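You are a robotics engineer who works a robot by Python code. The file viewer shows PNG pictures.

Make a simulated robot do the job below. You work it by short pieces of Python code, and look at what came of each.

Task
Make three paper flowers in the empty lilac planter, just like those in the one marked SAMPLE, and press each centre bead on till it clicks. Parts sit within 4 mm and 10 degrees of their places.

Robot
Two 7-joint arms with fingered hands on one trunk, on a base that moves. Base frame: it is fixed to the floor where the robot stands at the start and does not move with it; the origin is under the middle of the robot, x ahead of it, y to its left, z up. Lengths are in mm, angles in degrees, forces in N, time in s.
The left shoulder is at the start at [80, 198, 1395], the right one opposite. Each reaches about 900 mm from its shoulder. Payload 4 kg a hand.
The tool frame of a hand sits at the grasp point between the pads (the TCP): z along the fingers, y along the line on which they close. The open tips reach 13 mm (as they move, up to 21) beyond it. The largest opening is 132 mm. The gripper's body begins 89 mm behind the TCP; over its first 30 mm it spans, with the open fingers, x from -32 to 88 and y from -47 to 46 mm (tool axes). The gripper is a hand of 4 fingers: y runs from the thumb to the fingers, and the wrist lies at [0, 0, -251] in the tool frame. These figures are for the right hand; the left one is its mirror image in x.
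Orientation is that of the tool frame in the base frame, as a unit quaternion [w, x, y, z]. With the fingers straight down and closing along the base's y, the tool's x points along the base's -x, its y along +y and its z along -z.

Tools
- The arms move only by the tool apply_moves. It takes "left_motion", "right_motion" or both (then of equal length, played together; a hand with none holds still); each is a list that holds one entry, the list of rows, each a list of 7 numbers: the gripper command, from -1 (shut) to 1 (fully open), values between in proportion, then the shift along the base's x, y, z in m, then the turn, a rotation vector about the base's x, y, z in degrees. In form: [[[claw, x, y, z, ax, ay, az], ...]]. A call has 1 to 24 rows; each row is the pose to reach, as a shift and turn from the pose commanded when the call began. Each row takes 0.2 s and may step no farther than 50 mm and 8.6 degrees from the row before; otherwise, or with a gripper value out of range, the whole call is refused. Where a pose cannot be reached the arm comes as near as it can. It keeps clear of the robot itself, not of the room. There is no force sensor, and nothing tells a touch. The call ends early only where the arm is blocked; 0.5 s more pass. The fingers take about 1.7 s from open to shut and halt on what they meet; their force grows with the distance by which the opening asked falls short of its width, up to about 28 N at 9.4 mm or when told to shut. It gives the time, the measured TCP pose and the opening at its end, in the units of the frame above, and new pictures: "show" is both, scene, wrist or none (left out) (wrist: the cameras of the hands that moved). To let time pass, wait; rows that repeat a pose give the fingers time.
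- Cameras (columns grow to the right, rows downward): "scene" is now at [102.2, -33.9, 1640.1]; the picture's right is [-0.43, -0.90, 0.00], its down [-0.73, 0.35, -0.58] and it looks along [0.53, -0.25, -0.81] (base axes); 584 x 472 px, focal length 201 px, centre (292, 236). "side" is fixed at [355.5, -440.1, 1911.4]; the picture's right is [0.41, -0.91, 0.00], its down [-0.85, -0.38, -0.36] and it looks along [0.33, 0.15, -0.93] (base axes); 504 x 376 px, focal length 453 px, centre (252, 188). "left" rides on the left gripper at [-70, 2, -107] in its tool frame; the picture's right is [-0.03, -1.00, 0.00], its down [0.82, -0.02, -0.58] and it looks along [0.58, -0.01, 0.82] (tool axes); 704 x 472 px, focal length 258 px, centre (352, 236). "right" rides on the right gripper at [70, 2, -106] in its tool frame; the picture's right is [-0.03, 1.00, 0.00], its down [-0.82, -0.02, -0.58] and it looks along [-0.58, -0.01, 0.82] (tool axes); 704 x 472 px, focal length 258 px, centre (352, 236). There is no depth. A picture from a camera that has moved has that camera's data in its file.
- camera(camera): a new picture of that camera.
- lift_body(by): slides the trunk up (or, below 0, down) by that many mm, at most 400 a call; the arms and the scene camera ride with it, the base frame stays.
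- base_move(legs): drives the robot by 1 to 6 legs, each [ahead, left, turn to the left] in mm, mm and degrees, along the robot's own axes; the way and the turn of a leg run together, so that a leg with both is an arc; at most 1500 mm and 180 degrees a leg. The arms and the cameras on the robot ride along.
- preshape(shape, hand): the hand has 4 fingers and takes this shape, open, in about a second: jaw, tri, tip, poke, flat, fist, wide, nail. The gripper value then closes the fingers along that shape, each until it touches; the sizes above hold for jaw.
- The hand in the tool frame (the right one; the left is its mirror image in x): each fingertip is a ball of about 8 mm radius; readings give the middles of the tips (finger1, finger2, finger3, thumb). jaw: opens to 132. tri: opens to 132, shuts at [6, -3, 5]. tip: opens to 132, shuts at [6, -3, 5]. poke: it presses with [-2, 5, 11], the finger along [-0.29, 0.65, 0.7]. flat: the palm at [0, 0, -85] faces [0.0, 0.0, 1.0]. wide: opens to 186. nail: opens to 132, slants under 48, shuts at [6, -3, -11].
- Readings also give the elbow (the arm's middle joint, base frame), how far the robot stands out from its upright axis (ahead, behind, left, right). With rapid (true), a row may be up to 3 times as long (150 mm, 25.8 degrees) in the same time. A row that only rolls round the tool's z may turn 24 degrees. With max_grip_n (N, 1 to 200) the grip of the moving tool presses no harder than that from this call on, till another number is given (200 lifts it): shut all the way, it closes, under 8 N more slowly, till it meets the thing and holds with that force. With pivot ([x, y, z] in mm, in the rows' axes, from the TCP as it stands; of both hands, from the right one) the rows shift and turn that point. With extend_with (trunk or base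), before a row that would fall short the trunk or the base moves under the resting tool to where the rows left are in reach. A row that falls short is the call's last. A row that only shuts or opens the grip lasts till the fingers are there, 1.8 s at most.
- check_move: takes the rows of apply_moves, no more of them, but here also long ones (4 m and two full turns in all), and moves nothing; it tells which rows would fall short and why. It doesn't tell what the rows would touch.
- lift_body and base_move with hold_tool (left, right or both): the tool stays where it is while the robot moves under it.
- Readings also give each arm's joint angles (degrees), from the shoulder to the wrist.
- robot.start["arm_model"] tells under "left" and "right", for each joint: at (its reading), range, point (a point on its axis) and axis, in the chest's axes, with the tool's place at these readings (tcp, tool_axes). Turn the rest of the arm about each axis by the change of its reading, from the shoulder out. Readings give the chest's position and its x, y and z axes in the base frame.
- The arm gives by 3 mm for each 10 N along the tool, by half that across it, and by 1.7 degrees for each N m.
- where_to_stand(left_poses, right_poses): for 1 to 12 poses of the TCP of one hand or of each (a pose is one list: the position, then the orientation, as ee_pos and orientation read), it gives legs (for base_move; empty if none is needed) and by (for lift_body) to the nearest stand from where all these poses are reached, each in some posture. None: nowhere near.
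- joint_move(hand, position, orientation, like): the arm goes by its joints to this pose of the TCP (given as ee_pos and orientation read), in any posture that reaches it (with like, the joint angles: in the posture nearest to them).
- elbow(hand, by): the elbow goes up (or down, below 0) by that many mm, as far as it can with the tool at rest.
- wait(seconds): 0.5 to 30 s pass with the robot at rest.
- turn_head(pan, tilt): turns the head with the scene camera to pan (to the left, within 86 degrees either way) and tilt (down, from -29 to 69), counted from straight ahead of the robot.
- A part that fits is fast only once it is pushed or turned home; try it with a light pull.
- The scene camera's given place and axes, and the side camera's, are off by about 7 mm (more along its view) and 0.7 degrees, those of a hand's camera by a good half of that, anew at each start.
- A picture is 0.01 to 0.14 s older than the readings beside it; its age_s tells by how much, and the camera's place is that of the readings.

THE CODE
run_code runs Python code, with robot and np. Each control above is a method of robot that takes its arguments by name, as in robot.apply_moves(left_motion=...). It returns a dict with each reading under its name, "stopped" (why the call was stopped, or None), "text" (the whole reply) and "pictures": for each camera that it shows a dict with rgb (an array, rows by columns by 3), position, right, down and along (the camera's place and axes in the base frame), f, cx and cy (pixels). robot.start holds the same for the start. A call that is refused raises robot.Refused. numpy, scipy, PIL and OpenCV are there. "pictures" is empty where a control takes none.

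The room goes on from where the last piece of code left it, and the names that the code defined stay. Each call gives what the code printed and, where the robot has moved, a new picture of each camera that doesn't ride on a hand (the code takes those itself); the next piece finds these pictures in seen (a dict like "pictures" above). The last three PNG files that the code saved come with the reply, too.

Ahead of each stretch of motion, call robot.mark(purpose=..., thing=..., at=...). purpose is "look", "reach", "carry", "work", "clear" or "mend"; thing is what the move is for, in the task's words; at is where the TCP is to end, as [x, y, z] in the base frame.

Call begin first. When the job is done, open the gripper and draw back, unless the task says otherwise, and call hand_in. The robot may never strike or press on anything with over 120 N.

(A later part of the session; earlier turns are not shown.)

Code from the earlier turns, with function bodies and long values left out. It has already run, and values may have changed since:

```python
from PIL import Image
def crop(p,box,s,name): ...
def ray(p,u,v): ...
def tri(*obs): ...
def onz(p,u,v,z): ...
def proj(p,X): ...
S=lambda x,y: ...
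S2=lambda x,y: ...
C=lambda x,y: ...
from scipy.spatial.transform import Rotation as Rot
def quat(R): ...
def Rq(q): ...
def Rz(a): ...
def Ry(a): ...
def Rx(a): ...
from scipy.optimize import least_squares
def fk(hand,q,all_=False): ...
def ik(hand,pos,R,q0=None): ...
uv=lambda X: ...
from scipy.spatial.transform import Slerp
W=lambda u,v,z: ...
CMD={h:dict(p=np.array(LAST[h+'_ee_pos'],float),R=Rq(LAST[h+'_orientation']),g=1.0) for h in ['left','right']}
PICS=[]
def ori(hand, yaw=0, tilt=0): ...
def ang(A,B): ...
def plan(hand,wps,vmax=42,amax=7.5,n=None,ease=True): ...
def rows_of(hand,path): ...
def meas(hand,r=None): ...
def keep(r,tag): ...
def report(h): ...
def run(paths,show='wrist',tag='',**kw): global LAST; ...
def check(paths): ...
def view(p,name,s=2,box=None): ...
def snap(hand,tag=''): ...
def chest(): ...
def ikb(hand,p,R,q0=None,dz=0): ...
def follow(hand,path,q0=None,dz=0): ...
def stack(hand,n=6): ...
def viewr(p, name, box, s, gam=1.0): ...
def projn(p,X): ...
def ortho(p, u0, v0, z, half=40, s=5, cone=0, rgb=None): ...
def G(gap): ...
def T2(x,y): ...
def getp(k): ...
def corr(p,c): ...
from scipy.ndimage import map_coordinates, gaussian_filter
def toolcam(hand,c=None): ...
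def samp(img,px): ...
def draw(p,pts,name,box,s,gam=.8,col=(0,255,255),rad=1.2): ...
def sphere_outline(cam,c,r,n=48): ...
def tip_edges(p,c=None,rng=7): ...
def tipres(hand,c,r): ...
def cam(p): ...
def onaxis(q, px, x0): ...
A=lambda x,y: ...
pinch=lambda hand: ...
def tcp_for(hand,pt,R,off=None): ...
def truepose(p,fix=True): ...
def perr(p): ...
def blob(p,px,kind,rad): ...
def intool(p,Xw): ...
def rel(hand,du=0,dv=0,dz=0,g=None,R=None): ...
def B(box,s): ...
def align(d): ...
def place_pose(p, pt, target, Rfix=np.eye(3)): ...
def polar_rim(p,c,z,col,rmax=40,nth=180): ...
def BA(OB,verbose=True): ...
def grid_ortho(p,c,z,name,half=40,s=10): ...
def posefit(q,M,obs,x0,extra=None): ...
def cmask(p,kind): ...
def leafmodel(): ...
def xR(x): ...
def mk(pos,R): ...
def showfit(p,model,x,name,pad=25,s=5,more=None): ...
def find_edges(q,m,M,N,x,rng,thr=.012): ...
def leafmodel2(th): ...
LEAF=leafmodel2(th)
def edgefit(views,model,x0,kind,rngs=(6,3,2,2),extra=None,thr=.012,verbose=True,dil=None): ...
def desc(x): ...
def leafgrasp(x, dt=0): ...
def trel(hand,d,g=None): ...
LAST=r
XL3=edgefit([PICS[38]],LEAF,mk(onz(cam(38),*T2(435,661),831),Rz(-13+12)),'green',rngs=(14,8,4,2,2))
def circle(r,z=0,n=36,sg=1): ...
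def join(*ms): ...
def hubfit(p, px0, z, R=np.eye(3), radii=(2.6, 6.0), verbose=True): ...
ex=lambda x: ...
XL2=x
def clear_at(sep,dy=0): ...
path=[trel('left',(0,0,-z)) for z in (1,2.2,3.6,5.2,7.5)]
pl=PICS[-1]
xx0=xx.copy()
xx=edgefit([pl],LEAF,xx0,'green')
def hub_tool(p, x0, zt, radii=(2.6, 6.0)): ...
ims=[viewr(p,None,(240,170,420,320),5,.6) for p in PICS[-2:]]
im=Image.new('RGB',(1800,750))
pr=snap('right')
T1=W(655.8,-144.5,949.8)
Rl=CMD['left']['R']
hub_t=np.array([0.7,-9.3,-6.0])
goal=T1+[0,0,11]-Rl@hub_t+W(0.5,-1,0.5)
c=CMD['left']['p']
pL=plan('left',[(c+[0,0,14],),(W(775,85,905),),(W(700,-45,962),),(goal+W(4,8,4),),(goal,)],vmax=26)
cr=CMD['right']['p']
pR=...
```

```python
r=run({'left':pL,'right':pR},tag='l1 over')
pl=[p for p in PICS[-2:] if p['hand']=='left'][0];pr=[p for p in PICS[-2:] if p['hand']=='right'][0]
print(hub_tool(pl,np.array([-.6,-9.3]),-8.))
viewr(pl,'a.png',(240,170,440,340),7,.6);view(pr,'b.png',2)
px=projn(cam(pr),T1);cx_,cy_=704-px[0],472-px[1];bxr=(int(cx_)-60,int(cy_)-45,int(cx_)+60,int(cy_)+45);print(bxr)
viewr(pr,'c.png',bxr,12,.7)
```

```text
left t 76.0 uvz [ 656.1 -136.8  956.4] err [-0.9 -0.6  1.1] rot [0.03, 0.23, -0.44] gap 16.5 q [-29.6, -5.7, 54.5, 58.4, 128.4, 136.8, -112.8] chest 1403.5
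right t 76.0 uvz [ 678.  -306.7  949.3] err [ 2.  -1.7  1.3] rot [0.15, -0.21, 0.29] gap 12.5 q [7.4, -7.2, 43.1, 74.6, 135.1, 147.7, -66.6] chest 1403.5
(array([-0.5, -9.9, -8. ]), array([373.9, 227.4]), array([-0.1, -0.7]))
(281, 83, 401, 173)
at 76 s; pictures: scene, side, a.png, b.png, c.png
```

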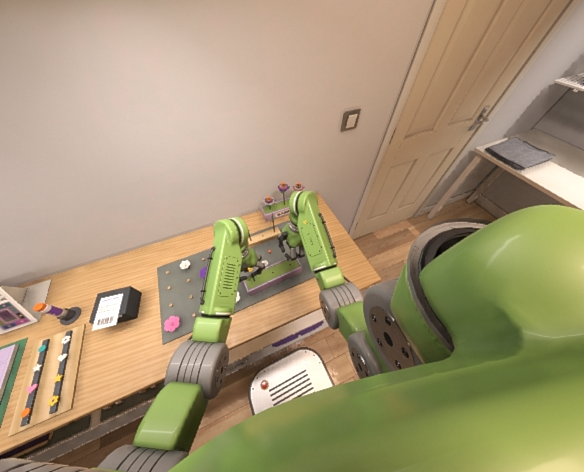

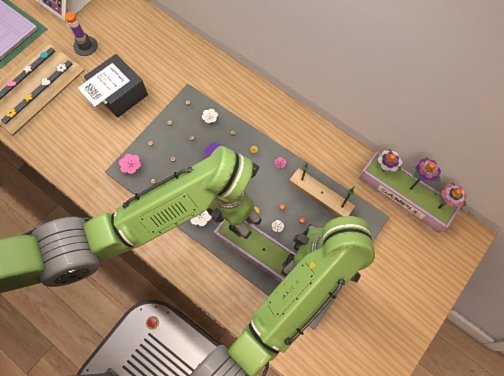

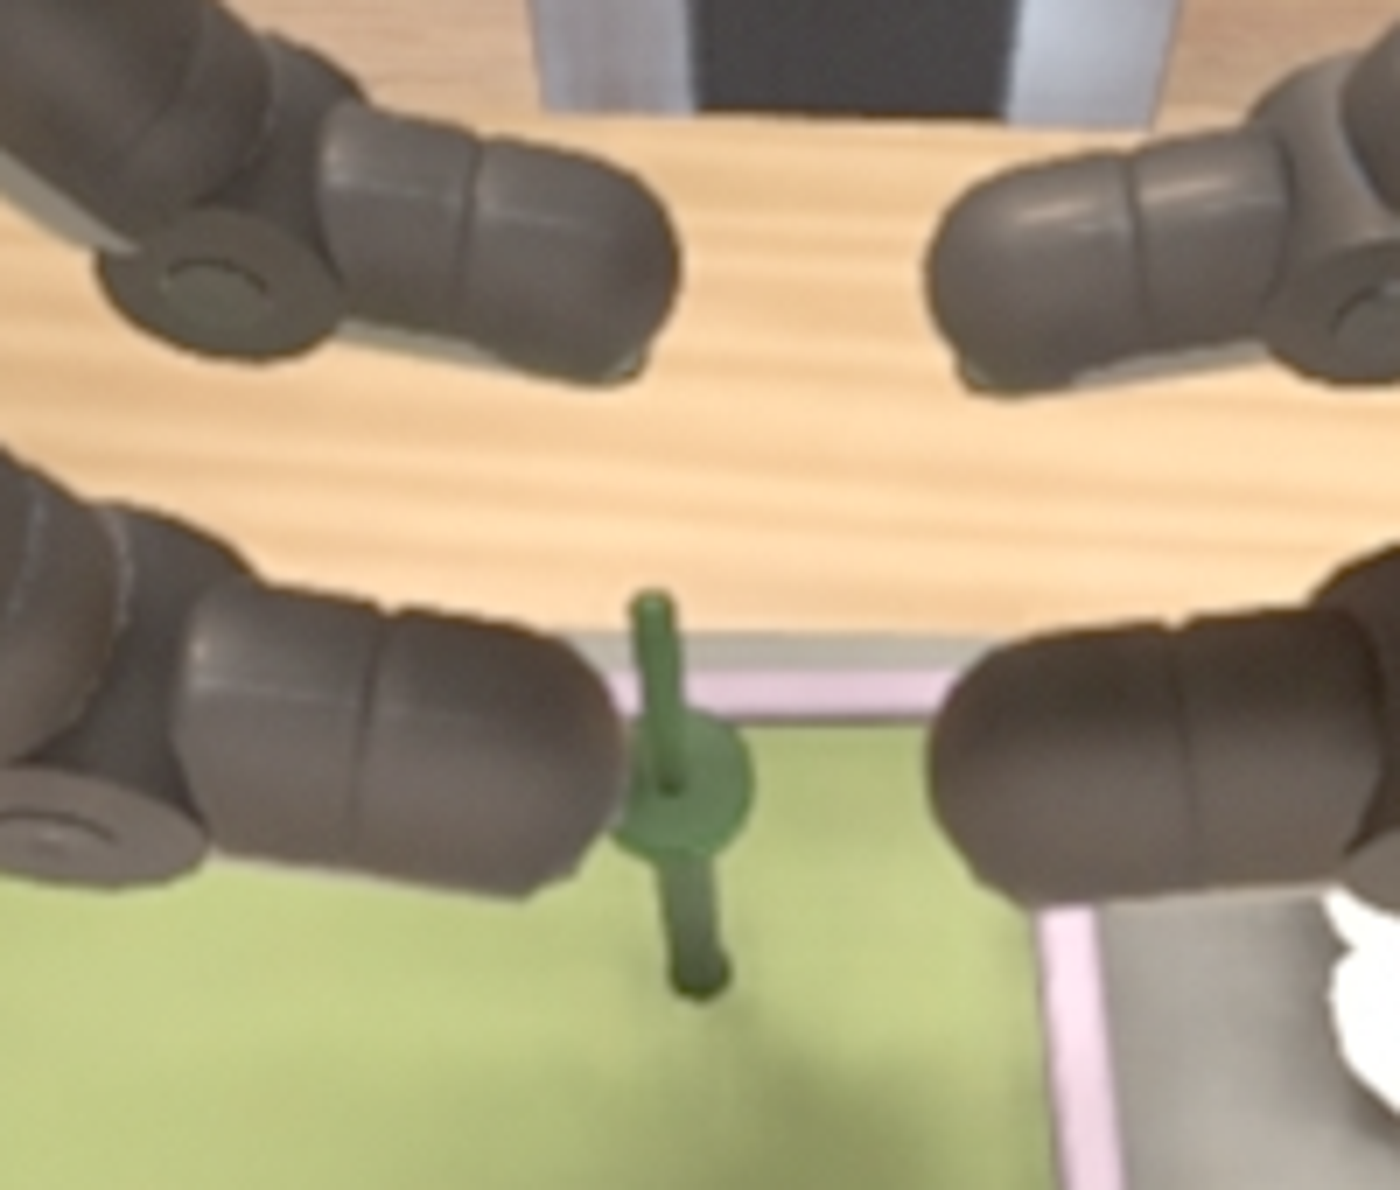

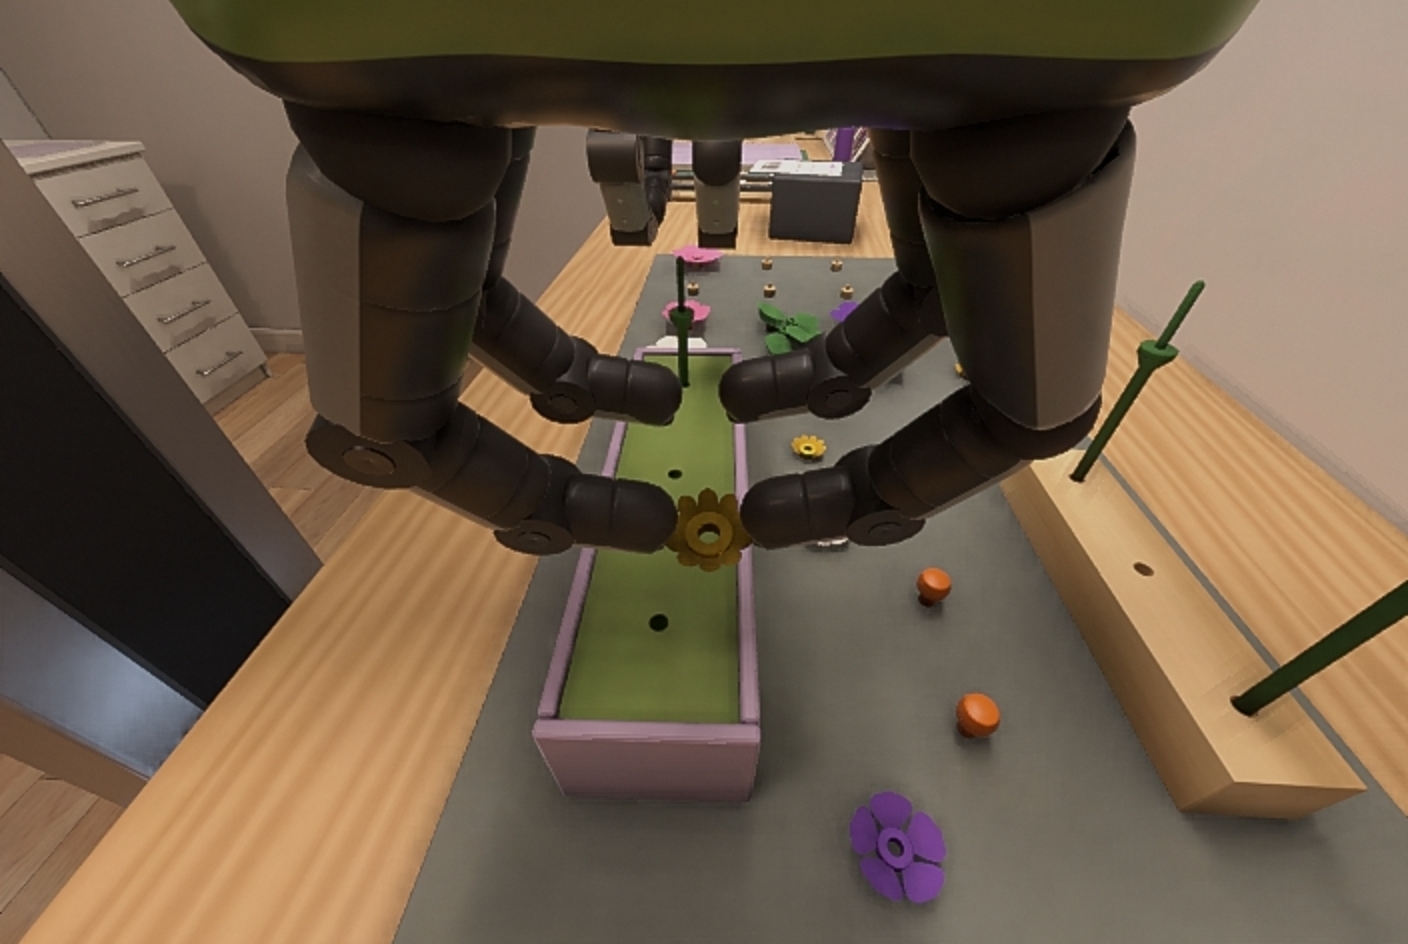

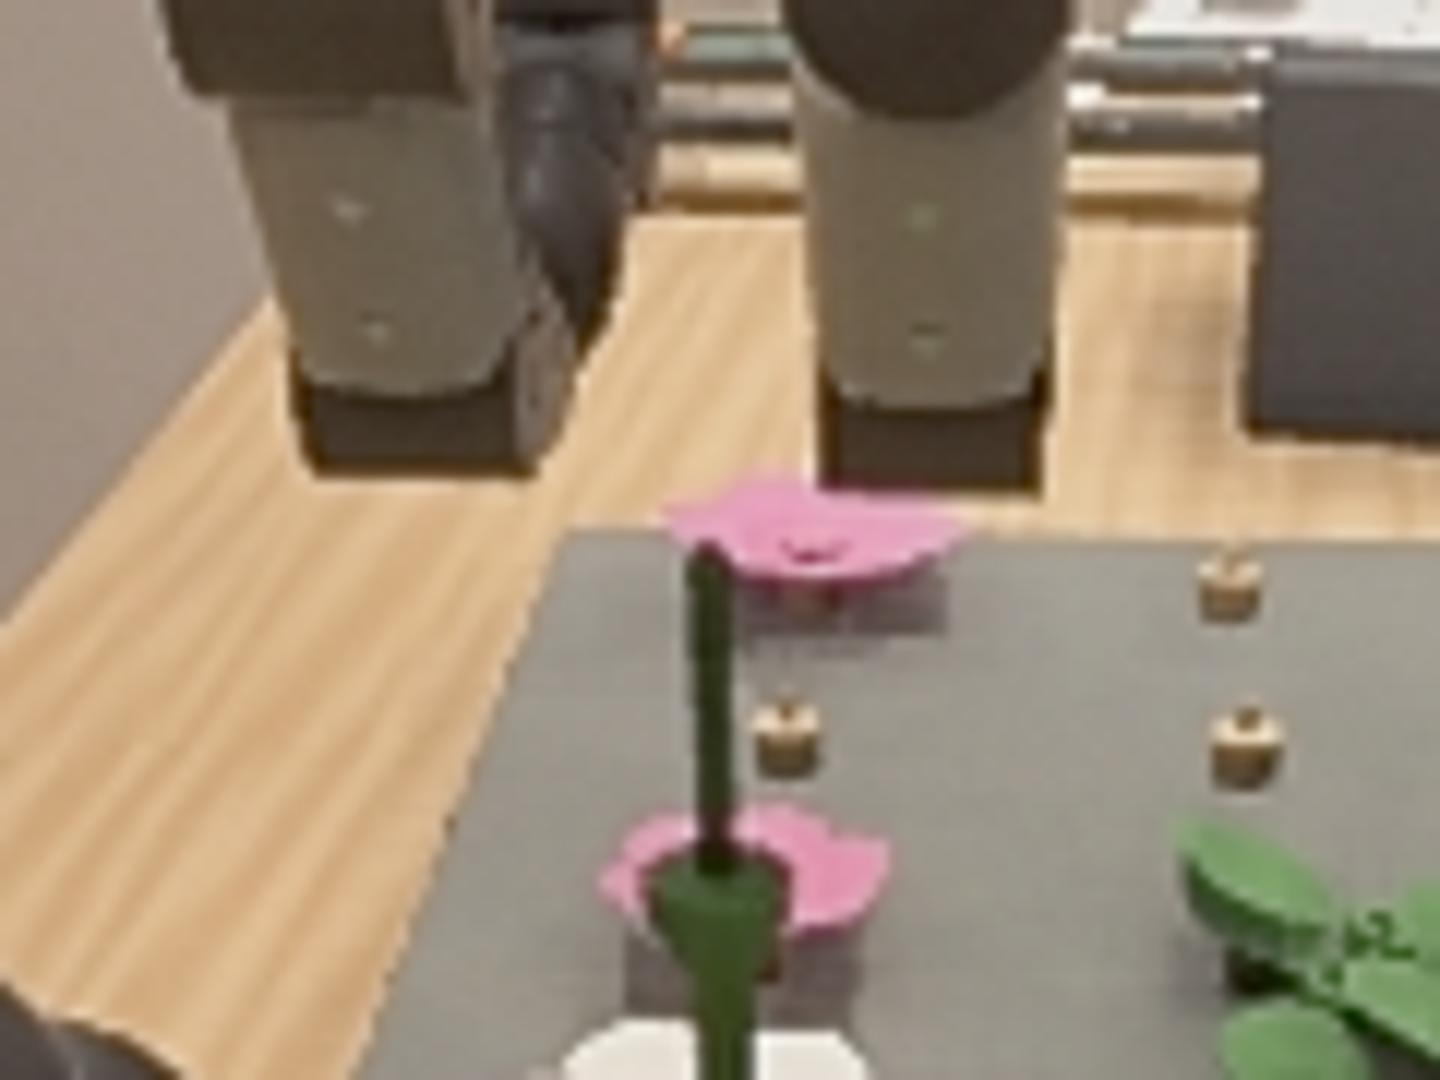

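```python
viewr(pr,'a.png',(350,125,450,200),14,.7);view(pl,'b.png',2)
r=robot.camera(camera='scene');sc=r['pictures']['scene'];Image.fromarray(sc['rgb']).crop((150,210,350,360)).resize((1400,1050),Image.BICUBIC).save('c.png')
print(LAST['left_fingertips'])
```

```text
[[-19.0, 16.3, -10.8], [17.8, 16.1, -11.0], [18.7, -15.4, -11.4], [-19.2, -15.5, -10.6]]
at 76 s; pictures: a.png, b.png, c.png
```

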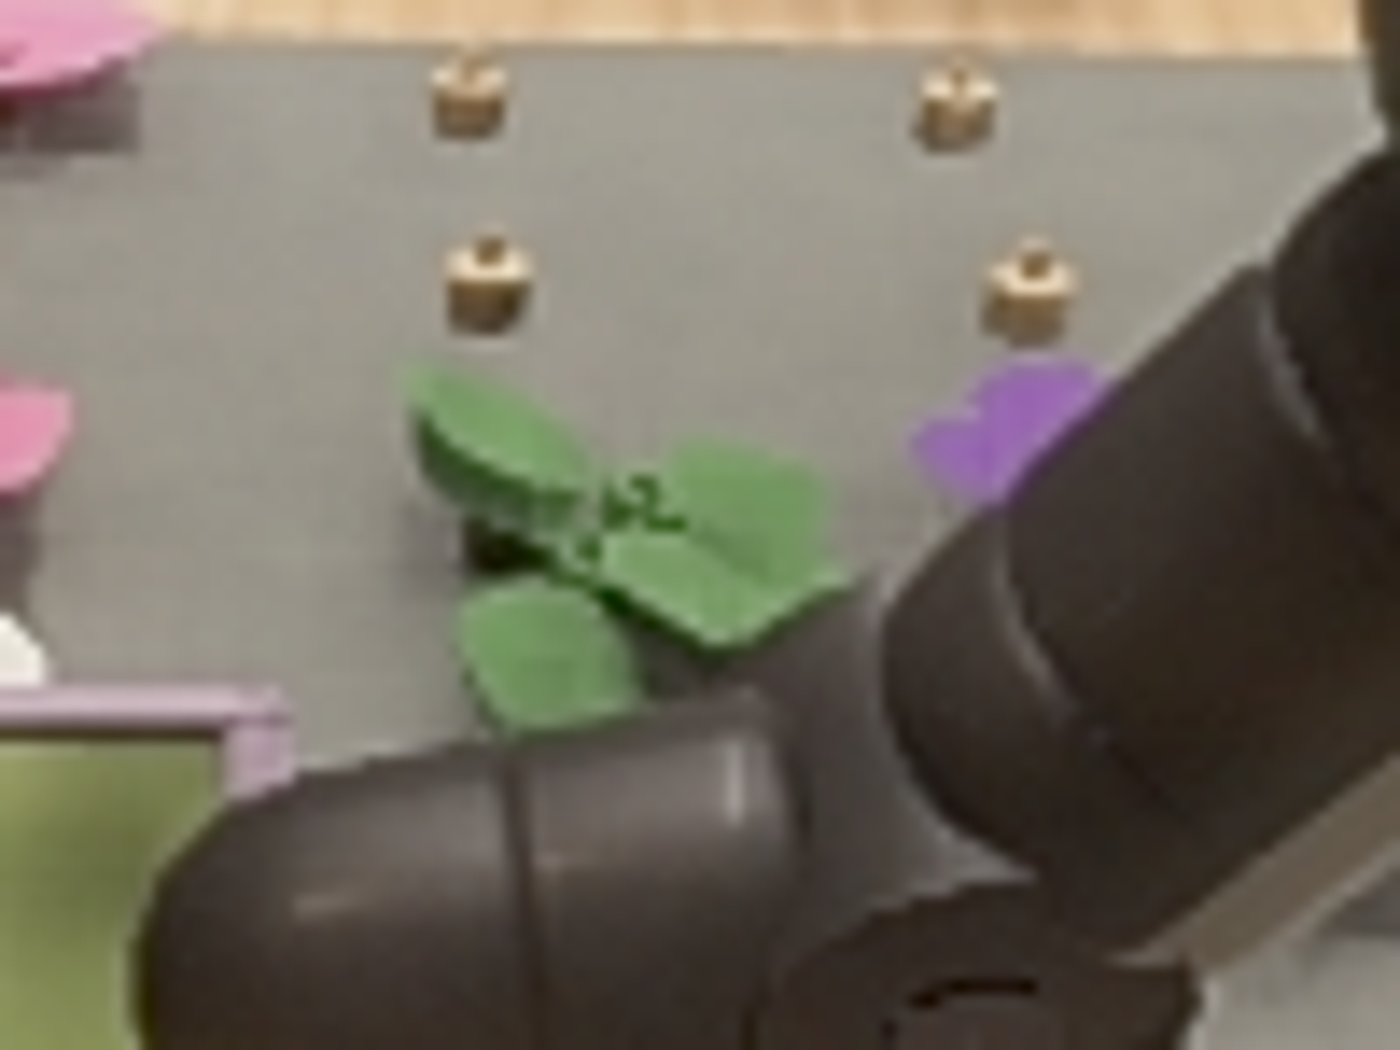

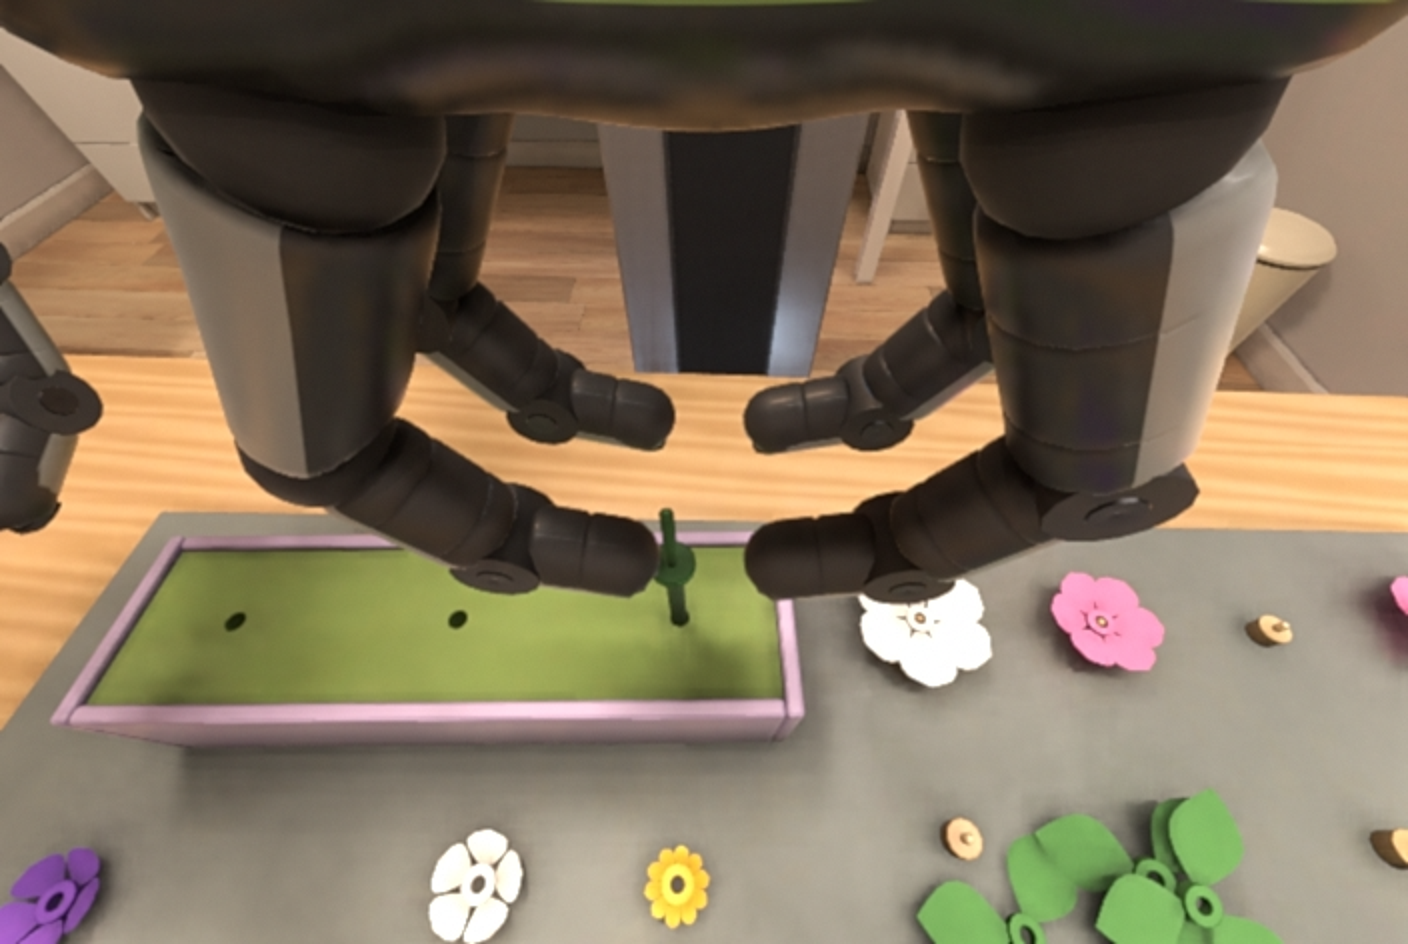

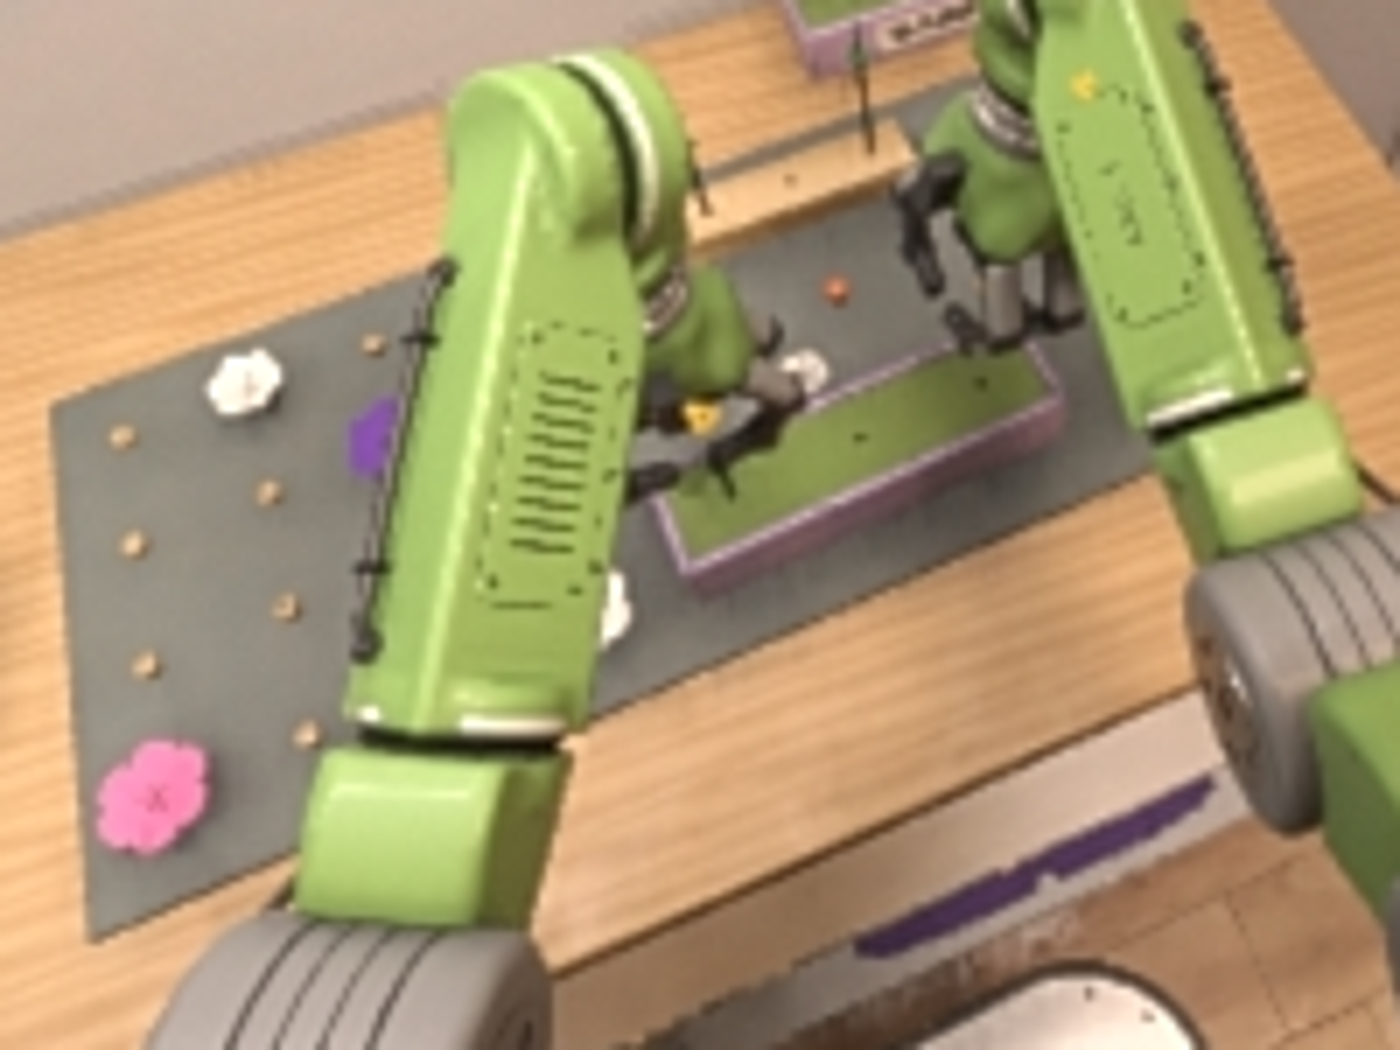

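```python
viewr(pl,'a.png',(450,380,660,472),7,.8)
b=B((450,380),7)
qL=cam(pl);qR=cam(pr)
br=B((350,125),14)
h1_,res=tri((qL,*T2(1204,905)),(qR,*br(640,485)));print(uv(h1_),res)
print(desc(XL2),desc(XL3))
Image.fromarray(ortho(qL,735,10,836,half=70,s=8)).save('b.png')
```

```text
[732.3  24.5 842. ] [0.0, 0.0]
hub [723.6  19.3 832.4] lean u,v [15.2, -13.0] yaw 10.4 hub [742.4 -28.5 831.1] lean u,v [0.2, 1.4] yaw 22.4
at 76 s; pictures: a.png, b.png
```

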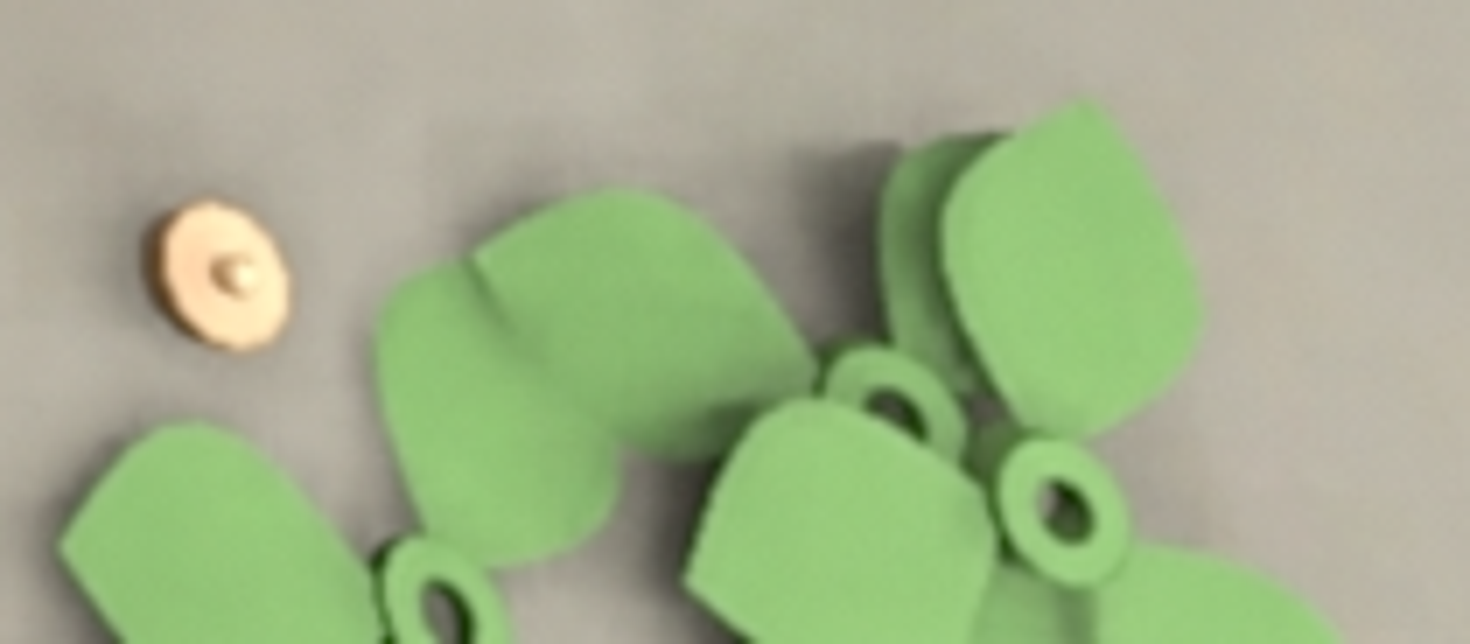

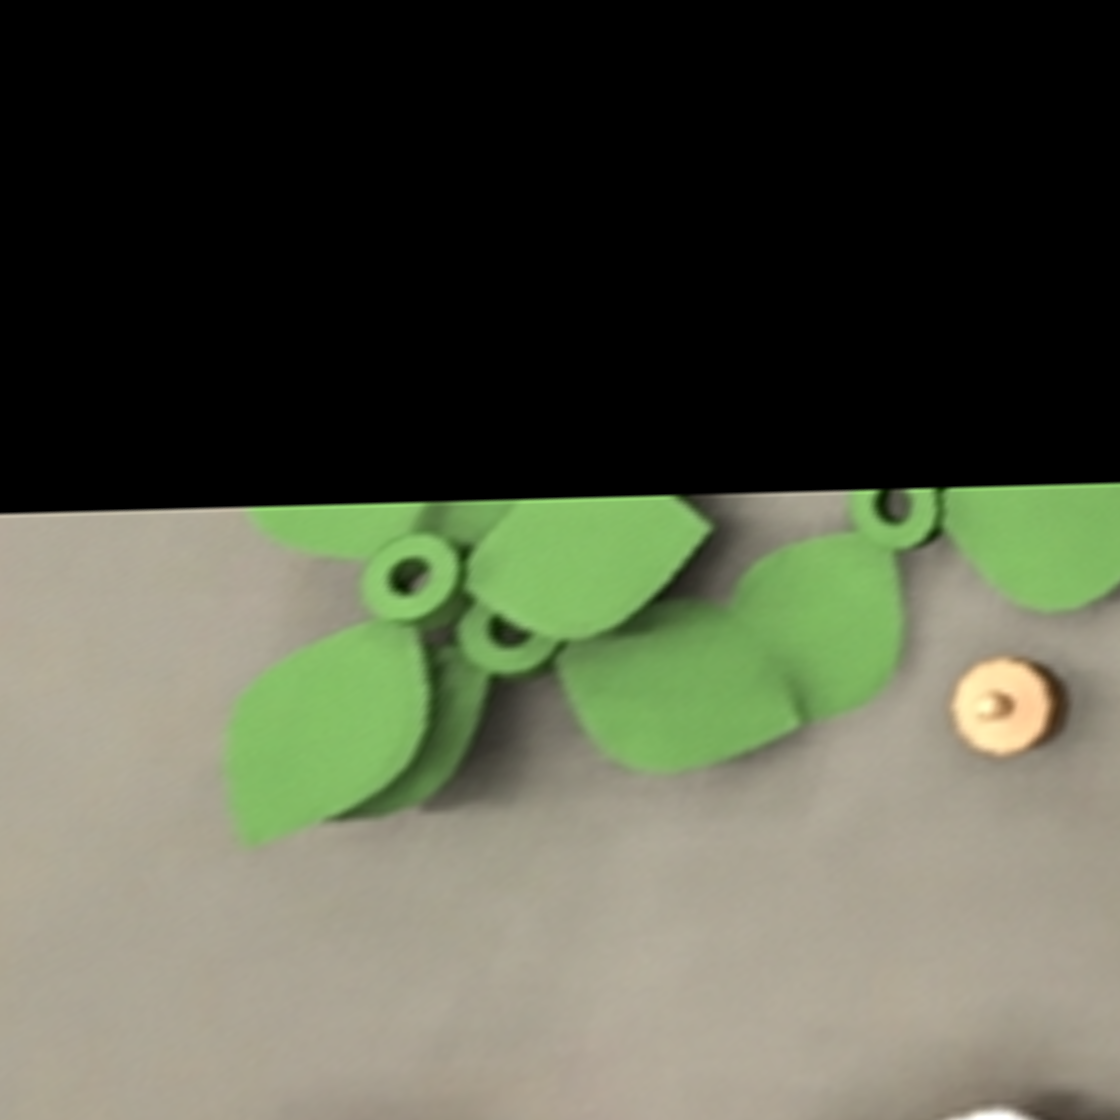

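```python
def leafR(yaw,lu=0,lv=0):
    n=W(np.sin(np.radians(lu)),np.sin(np.radians(lv)),0);n[2]=np.sqrt(1-n@n)
    a=W(np.cos(np.radians(yaw)),np.sin(np.radians(yaw)),0);a[2]=-(a@n)/n[2];a/=np.linalg.norm(a)
    return np.c_[a,np.cross(n,a),n]
tips=lambda k:np.array([36.3*np.cos(np.radians(120*k)),36.3*np.sin(np.radians(120*k)),-1.3])
obs=[(qL,np.zeros(3),b(1063,511)),(qL,tips(0),b(685,582)),(qL,tips(2),b(1088,98)),(qR,np.zeros(3),br(640,485)),(qR,tips(2),br(408,365)),(qR,tips(0),br(845,572))]
def f(x): return np.concatenate([projn(q,xR(x)@m+x[:3])-np.array(px) for q,m,px in obs])
s=least_squares(f,mk(W(732,25,842),leafR(275,15,-10)));print(desc(s.x),np.round(s.fun,1));XL1=s.x
showfit(pl,LEAF,XL1,'a.png',pad=20,s=8);showfit(pr,LEAF,XL1,'b.png',pad=20,s=14)
```

```text
hub [733.   19.8 846.4] lean u,v [20.0, 8.6] yaw -80.2 [ 1.3 -1.5 -0.8 -1.8  0.1  0.5 -0.9  1.2  1.2  1.1  8.6 -0.9]
at 76 s; pictures: a.png, b.png
```

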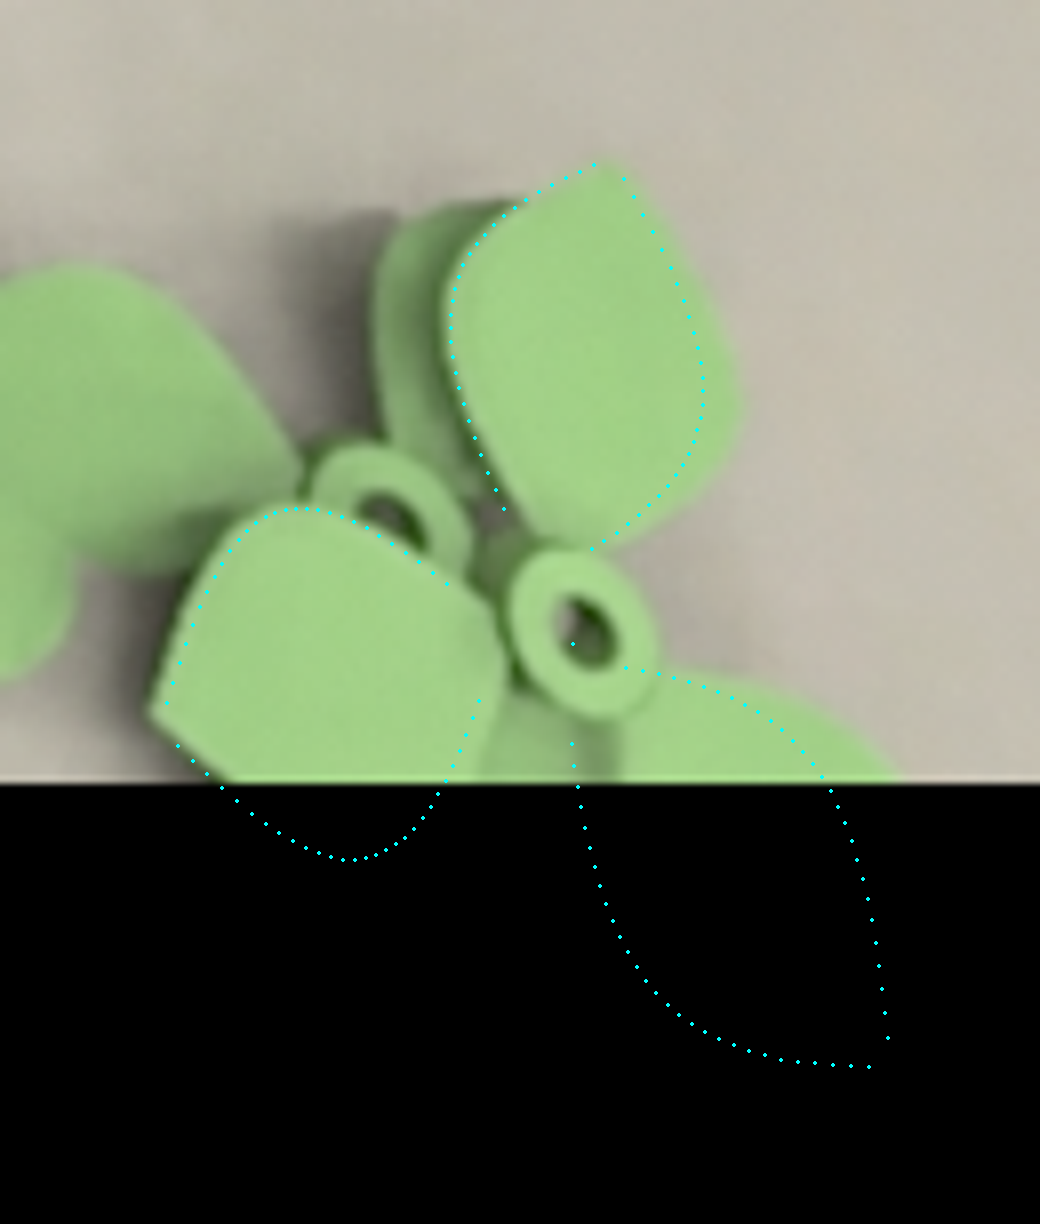

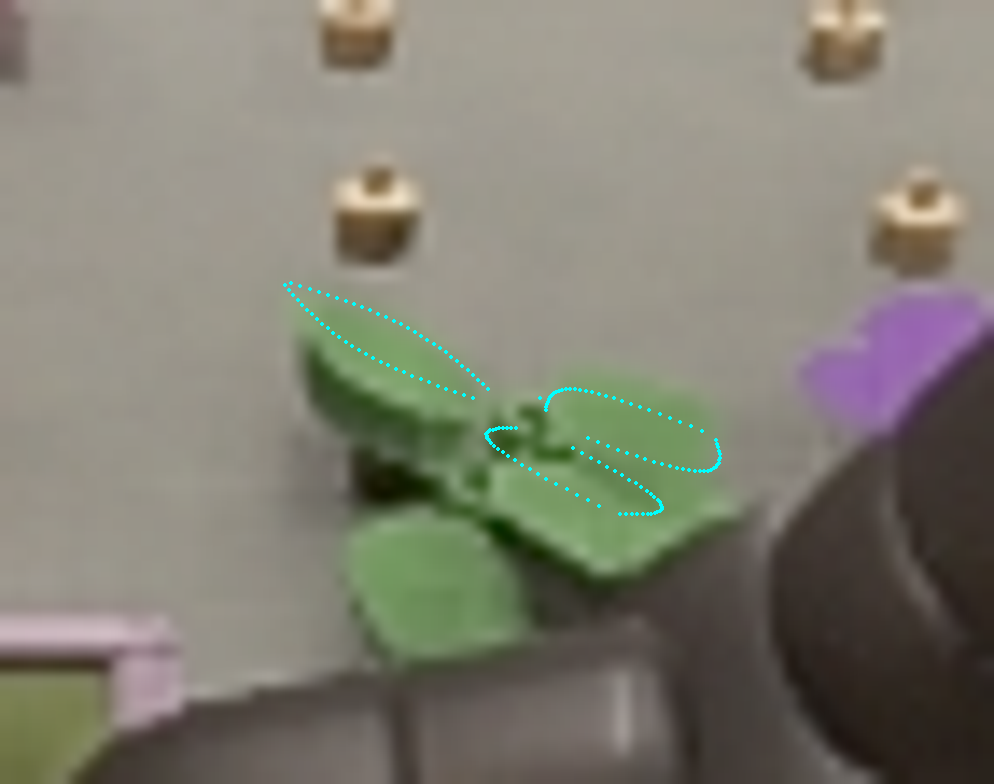

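```python
obs[-1]=(qR,tips(0),br(722,648));obs[3]=(qR,np.zeros(3),br(645,487))
s=least_squares(f,mk(W(732,25,842),leafR(275,15,-10)));print(desc(s.x),np.round(s.fun,1));XL1=s.x
i1=showfit(pl,LEAF,XL1,None,pad=20,s=6);i2=showfit(pr,LEAF,XL1,None,pad=20,s=12)
im=Image.new('RGB',(i1.width+i2.width,max(i1.height,i2.height)));im.paste(i1,(0,0));im.paste(i2,(i1.width,0));im.save('a.png')
```

```text
hub [732.8  25.  840.7] lean u,v [20.0, 2.4] yaw -79.6 [ 0.1 -0.5  0.3 -0.4 -0.5  0.4  0.1 -0.4  1.6 -0.3  0.7  0.4]
at 76 s; pictures: a.png
```

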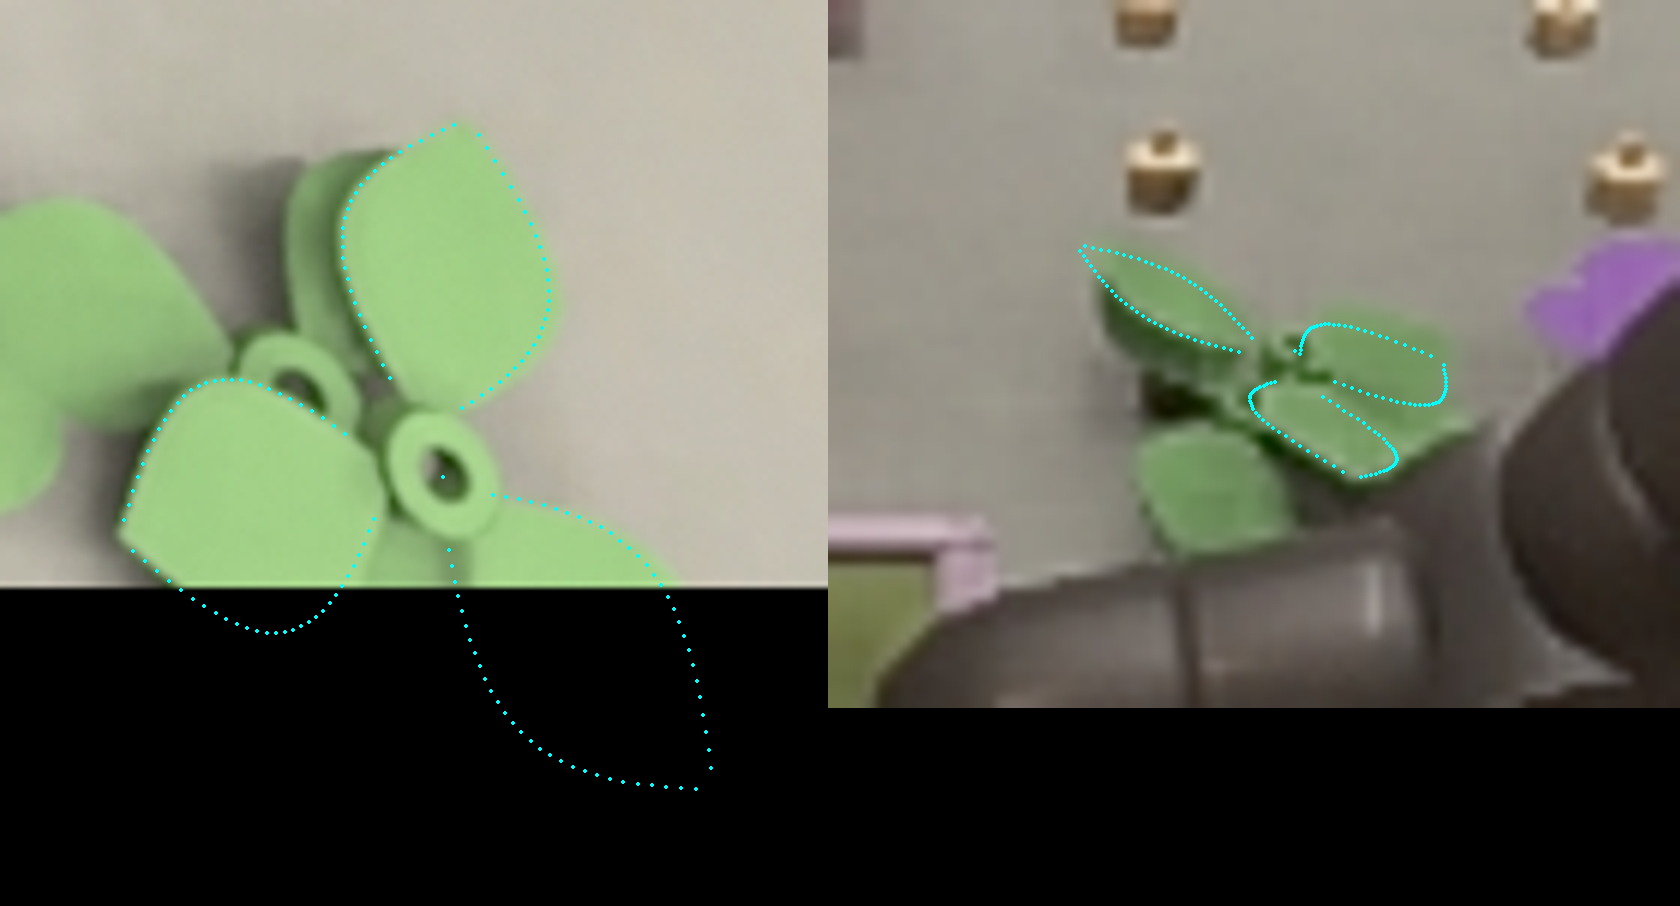

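```python
def leaf_tool(x,k=0,sg=1):
    Rm=xR(x)@Rz(120*k);y=-sg*Rm[:,0];z=-Rm[:,2];return np.c_[np.cross(y,z),y,z]
Rg=leaf_tool(XL1);goal=XL1[:3]-Rg@np.array([0.5,-10.2,12.])
c=CMD['left']['p']
pL=plan('left',[(W(680,-80,955),Slerp([0,1],Rot.from_matrix([CMD['left']['R'],Rg]))(.25).as_matrix(),G(24)),(goal-Rg[:,2]*25+W(0,-6,0),Rg,G(28)),(goal,Rg,G(28))],vmax=40)
print(uv(goal));check({'left':pL})
robot.mark(purpose='mend',thing='fallen leaves for the first flower',at=goal.tolist())
r=run({'left':pL},tag='l1b hover',max_grip_n=200)
pl0=pl;pl=PICS[-1];view(pl,'a.png',2)
showfit(pl,LEAF,XL1,'b.png',pad=50,s=6)
```

```text
[735.6  35.7 852. ]
7 rows: every row is in reach
left fingertips at the last pose, as now bent (base frame): [[746.0, -115.0, 857.0], [712.0, -113.0, 869.0], [711.0, -145.0, 868.0], [745.0, -147.0, 856.0]]
left t 77.9 uvz [733.8  35.4 852.9] err [-1.7 -0.3  0.9] rot [0.01, 0.18, -0.15] gap 27.1 q [-3.7, 37.0, 15.2, 24.7, 142.8, 119.7, -117.2] chest 1403.5
at 78 s; pictures: scene, side, a.png, b.png
```

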